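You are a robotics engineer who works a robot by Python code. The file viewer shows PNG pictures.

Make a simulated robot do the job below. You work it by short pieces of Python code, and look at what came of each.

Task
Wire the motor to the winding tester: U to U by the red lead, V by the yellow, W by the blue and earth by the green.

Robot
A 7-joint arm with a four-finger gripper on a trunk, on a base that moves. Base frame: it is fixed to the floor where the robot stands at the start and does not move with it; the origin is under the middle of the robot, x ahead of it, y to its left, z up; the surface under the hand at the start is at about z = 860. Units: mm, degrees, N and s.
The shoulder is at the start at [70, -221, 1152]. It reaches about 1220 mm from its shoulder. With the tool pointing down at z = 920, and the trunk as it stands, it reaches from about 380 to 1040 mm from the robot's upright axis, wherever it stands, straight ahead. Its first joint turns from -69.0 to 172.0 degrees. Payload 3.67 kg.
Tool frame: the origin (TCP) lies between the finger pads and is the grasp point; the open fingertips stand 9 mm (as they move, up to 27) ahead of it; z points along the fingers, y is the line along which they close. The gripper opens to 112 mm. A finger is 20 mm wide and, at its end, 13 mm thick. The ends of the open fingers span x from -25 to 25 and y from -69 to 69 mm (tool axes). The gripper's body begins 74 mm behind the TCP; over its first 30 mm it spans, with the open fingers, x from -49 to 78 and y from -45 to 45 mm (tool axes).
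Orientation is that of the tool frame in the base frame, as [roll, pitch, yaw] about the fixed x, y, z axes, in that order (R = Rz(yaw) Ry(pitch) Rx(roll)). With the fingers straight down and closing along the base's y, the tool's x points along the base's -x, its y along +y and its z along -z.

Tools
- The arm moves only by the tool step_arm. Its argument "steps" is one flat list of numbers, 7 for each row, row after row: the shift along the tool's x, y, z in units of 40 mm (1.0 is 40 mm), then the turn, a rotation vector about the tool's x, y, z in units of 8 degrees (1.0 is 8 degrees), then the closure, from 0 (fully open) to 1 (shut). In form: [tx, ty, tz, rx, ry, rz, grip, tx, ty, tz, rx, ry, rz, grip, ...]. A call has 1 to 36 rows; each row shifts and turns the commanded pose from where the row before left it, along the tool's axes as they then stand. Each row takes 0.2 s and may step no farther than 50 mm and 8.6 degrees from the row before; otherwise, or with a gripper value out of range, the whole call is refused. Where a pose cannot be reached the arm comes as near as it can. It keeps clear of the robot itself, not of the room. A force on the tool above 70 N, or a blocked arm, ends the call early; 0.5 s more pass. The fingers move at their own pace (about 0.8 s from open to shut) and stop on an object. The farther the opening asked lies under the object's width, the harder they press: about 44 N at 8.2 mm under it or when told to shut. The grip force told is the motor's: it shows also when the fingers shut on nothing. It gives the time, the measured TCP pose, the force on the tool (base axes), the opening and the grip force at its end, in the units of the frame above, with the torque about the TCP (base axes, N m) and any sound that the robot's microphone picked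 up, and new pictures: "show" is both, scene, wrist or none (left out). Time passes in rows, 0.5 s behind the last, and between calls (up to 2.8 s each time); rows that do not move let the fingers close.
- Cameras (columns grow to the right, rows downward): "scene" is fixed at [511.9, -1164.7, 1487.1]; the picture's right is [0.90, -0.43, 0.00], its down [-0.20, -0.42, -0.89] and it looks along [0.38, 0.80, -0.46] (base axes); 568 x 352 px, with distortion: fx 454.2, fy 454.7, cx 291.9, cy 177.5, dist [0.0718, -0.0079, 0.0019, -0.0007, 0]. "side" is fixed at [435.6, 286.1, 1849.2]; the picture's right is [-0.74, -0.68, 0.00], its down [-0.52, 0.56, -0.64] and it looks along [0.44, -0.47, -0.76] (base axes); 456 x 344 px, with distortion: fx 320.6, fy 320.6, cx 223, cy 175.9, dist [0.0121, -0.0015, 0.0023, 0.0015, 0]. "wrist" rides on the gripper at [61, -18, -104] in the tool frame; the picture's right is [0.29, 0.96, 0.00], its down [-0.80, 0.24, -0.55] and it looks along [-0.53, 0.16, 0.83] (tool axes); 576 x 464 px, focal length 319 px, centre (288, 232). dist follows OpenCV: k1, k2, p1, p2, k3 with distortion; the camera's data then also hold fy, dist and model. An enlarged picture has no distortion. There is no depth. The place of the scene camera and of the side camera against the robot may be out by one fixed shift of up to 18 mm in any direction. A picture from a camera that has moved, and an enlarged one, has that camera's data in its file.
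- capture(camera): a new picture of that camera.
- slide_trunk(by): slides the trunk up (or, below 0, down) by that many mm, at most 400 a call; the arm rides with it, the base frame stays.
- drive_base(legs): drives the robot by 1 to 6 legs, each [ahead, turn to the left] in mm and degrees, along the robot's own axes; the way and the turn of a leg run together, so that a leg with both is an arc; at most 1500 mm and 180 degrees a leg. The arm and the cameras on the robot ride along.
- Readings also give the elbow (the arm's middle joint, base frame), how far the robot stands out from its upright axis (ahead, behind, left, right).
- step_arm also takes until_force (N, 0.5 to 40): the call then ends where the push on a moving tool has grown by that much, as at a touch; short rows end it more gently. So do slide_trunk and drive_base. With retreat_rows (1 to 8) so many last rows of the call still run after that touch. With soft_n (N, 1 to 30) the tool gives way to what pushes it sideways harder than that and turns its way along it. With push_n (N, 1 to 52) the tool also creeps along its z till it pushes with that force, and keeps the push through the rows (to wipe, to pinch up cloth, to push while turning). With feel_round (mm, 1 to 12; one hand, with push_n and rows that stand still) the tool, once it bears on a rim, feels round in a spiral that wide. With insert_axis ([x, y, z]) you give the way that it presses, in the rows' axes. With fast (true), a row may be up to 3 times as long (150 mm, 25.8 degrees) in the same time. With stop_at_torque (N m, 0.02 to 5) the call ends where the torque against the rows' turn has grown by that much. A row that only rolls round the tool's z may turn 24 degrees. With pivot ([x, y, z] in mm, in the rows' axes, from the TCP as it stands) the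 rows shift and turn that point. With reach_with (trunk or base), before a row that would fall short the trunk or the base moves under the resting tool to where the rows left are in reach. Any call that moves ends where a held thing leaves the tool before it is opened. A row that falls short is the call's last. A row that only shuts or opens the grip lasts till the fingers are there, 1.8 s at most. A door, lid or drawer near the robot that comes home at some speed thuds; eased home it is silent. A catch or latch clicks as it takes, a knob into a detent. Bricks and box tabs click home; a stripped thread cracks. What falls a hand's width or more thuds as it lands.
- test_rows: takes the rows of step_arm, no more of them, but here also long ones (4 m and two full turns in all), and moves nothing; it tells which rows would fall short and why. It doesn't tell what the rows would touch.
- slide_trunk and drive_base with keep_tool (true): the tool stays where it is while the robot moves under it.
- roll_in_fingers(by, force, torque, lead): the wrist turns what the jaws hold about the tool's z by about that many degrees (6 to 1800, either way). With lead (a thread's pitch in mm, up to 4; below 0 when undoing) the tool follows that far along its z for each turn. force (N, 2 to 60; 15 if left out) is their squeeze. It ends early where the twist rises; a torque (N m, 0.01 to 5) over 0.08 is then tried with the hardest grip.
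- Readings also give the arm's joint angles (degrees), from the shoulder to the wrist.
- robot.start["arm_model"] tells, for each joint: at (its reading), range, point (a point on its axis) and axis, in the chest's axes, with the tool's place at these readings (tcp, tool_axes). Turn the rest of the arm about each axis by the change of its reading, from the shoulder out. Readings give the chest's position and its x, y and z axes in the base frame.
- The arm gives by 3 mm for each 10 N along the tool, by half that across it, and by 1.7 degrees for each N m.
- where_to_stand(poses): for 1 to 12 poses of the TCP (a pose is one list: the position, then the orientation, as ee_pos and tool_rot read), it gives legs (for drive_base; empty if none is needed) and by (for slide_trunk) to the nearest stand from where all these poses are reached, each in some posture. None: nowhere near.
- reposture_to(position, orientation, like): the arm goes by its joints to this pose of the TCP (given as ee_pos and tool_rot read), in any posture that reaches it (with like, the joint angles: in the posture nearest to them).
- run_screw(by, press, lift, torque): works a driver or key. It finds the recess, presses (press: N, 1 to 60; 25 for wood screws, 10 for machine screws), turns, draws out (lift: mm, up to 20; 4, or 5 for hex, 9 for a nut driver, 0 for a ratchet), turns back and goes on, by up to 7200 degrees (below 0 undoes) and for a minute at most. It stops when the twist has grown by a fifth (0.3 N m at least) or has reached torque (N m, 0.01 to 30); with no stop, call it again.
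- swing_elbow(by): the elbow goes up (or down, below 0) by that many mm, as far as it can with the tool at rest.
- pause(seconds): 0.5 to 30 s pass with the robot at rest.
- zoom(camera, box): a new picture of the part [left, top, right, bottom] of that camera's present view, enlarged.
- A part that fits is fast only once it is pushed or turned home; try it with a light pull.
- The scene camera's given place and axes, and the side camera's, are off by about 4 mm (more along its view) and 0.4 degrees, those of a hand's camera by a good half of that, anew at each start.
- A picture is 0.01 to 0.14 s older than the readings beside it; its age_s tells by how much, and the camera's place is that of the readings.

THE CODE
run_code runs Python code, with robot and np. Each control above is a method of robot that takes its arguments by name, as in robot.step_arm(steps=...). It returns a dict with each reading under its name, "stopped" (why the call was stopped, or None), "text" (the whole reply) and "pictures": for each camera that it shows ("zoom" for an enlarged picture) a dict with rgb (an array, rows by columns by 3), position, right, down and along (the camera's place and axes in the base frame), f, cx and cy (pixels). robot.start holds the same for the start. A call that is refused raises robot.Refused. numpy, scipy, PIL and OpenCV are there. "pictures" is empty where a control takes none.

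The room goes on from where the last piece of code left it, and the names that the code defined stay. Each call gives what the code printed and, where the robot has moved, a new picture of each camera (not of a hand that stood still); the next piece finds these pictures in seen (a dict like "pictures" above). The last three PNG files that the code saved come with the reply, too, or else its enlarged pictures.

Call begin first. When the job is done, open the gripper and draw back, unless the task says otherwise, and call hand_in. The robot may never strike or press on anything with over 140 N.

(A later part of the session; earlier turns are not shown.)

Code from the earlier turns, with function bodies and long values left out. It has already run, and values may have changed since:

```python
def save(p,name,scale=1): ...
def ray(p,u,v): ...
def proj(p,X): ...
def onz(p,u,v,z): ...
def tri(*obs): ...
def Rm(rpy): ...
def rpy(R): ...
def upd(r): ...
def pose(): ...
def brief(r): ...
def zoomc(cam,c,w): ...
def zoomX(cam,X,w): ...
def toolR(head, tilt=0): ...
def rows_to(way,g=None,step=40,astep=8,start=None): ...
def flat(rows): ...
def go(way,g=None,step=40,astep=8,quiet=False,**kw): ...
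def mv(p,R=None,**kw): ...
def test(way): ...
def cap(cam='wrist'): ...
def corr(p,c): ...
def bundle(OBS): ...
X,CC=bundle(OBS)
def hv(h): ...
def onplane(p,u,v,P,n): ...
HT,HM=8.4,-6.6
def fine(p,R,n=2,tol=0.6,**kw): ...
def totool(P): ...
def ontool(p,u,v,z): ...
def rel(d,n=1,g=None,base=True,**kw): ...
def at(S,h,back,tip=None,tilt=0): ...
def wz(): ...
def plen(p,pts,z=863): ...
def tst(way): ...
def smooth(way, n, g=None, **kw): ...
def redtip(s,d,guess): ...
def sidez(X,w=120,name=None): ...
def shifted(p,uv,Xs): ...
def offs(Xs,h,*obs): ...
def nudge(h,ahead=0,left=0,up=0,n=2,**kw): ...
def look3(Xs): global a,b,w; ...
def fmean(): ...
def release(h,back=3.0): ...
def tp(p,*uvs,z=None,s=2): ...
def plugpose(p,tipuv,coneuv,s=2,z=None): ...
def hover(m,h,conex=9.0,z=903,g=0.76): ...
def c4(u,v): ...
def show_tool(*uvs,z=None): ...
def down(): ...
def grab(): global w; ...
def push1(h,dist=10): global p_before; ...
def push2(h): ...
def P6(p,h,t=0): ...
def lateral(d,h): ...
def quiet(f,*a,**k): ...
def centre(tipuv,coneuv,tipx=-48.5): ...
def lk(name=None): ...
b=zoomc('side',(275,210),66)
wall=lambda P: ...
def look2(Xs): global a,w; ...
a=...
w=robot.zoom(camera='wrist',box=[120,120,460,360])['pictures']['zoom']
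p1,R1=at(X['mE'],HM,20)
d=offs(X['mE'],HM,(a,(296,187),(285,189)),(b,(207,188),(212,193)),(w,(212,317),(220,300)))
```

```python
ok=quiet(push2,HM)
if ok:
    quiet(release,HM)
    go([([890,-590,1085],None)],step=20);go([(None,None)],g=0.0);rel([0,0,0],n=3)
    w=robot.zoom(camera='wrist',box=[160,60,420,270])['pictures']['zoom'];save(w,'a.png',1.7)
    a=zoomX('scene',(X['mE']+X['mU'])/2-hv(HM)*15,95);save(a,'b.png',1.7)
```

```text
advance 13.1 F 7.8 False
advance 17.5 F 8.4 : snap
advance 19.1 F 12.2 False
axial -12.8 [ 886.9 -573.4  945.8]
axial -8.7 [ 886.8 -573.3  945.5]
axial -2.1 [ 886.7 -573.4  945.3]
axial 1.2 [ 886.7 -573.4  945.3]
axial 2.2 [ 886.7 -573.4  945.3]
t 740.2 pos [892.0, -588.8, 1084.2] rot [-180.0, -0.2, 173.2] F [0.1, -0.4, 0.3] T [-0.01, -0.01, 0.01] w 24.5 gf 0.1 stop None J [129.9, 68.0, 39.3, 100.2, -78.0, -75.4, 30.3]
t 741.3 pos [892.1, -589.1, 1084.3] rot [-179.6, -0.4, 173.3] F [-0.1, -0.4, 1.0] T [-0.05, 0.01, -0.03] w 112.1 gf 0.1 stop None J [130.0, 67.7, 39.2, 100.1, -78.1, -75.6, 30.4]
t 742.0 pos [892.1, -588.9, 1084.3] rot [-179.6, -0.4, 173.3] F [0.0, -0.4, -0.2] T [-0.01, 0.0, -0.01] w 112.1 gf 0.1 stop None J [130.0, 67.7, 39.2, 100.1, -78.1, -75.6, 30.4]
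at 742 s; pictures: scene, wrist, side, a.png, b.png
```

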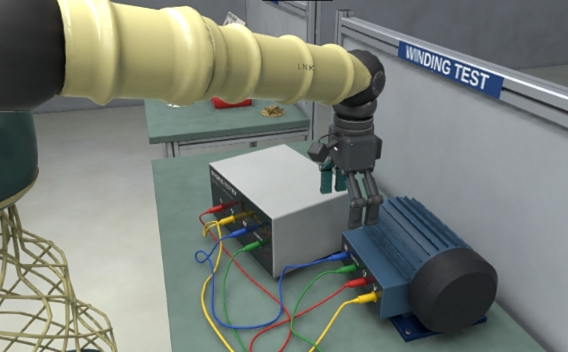

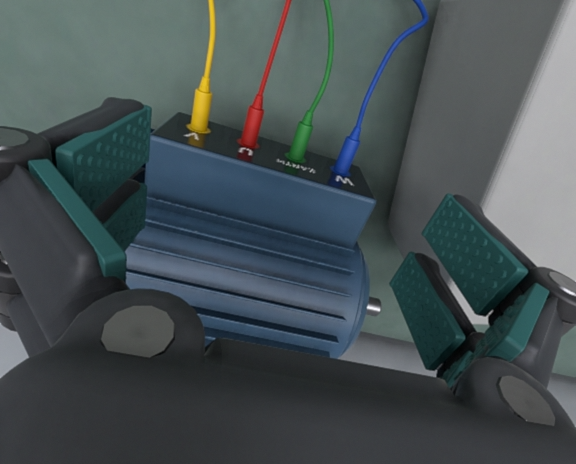

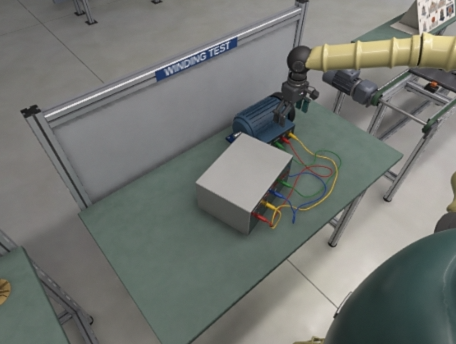

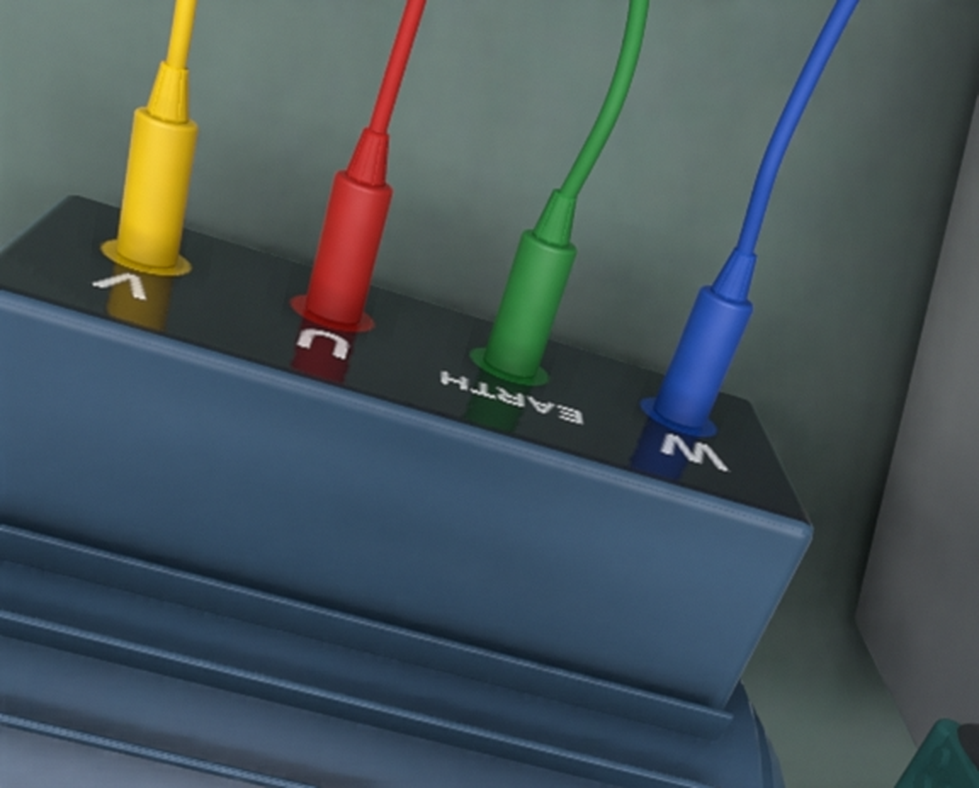

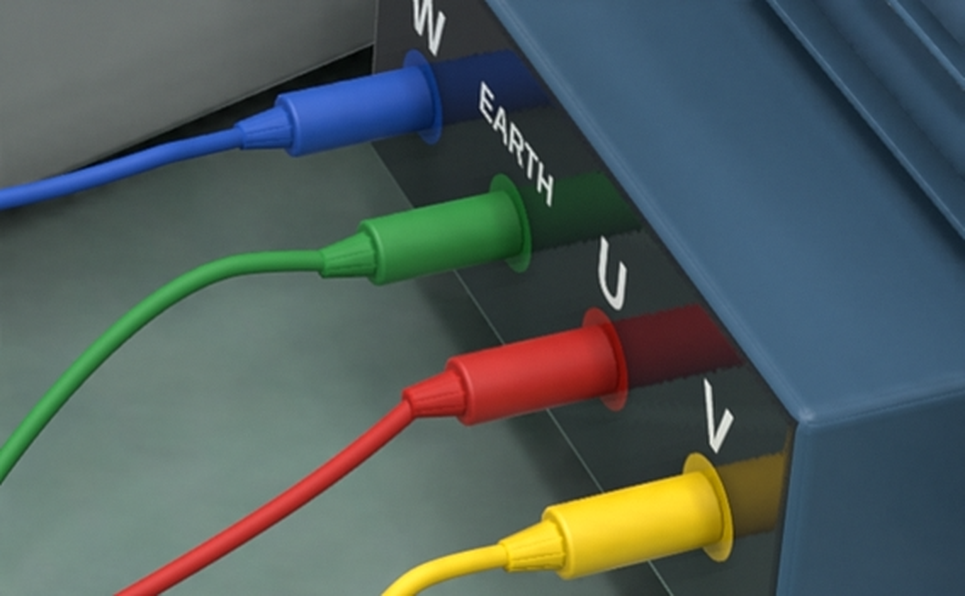

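```python
w1=[([860,-580,1170],None),([770,-400,1180],toolR(8))];print(tst(w1))
go(w1,step=25);rel([0,0,0],n=3)
w=robot.zoom(camera='wrist',box=[200,40,460,250])['pictures']['zoom'];save(w,'a.png',1.7)
w1=[([760,-480,1330],toolR(0,15))];print(tst(w1))
go(w1,step=25);r=upd(robot.slide_trunk(by=70));r=upd(robot.pause(seconds=3));brief(r)
a=zoomX('scene',(X['tV']+X['tW'])/2-hv(HT)*15,100);save(a,'b.png',1.7)
b=zoomc('side',(290,175),140);save(b,'c.png',2)
```

```text
every row is in reach
t 745.1 pos [767.3, -400.9, 1180.5] rot [180.0, 0.5, -171.8] F [-0.6, 0.0, 0.5] T [0.0, -0.05, -0.01] w 112.1 gf 0.0 stop None J [140.7, 67.4, 44.1, 126.0, -74.7, -81.6, 41.3]
t 745.9 pos [766.7, -400.0, 1181.3] rot [179.8, 0.3, -171.9] F [-0.6, 0.0, 0.2] T [0.01, 0.03, 0.03] w 112.1 gf 0.1 stop None J [140.6, 67.5, 44.1, 125.9, -74.6, -81.5, 41.2]
every row is in reach
t 747.8 pos [762.5, -479.8, 1330.8] rot [179.9, 15.0, 179.7] F [-0.1, 0.0, -0.2] T [-0.06, -0.03, -0.02] w 112.1 gf 0.1 stop None J [155.7, 78.3, 49.1, 123.8, -77.2, -92.4, 41.9]
t 752.2 pos [762.9, -480.5, 1401.0] rot [179.9, 15.0, 179.7] F [0.1, 0.6, 0.0] T [0.0, 0.02, 0.01] w 112.1 gf 0.2 stop None J [154.5, 78.4, 50.6, 123.7, -77.3, -92.9, 42.0]
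at 752 s; pictures: scene, wrist, side, a.png, b.png, c.png
```

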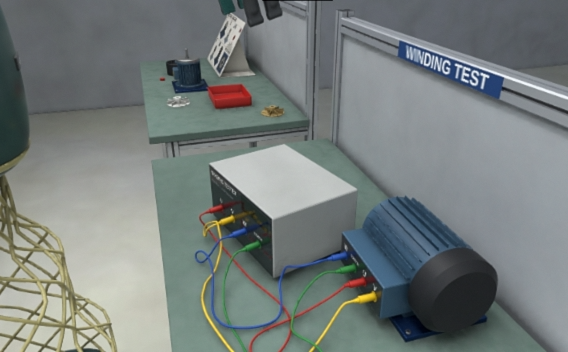

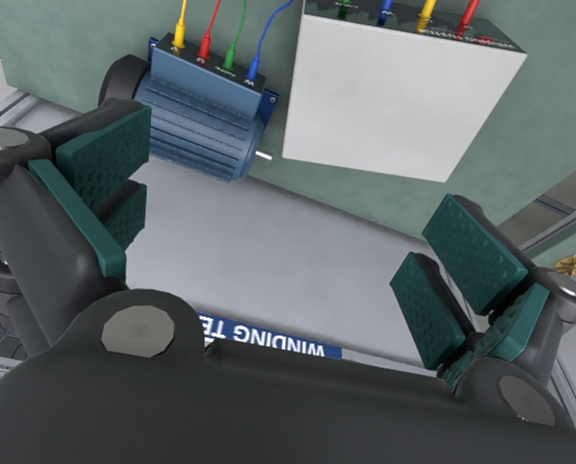

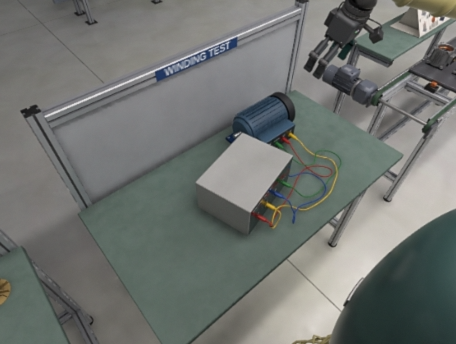

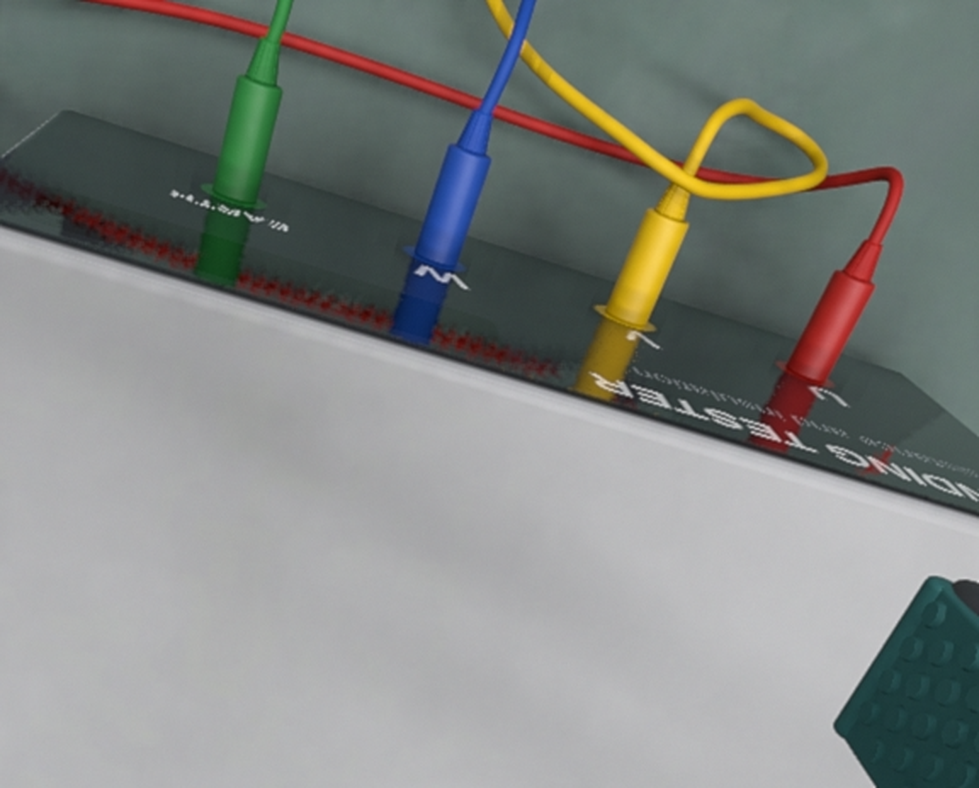

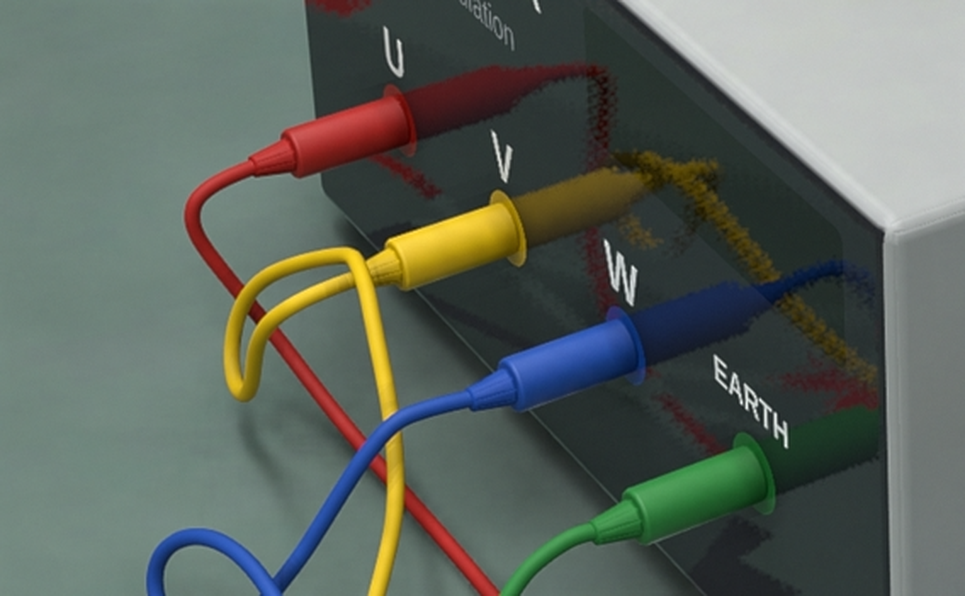

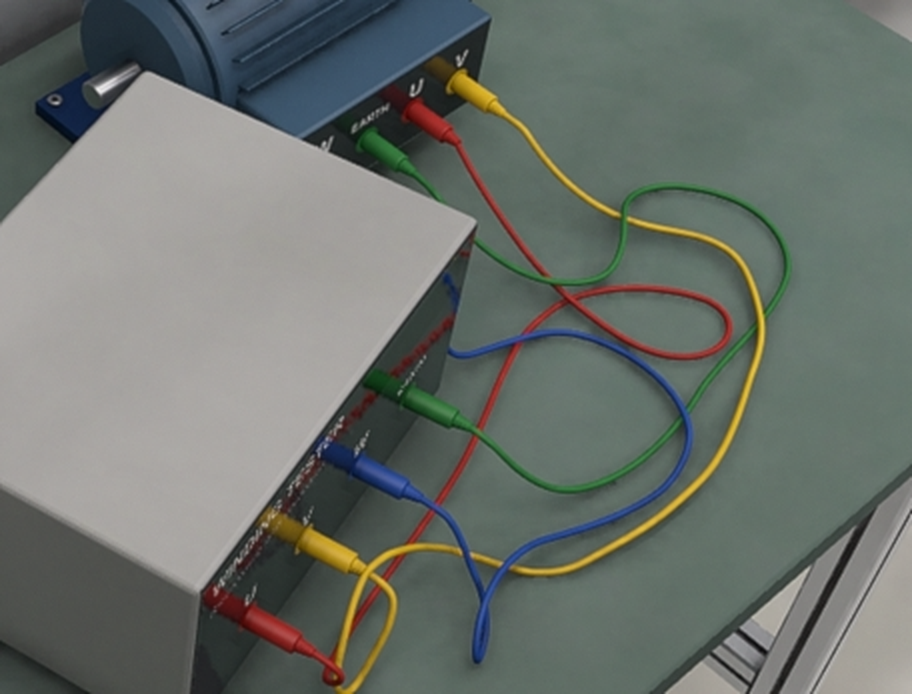

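Request:
hand_in()

```text
Handed in.
```

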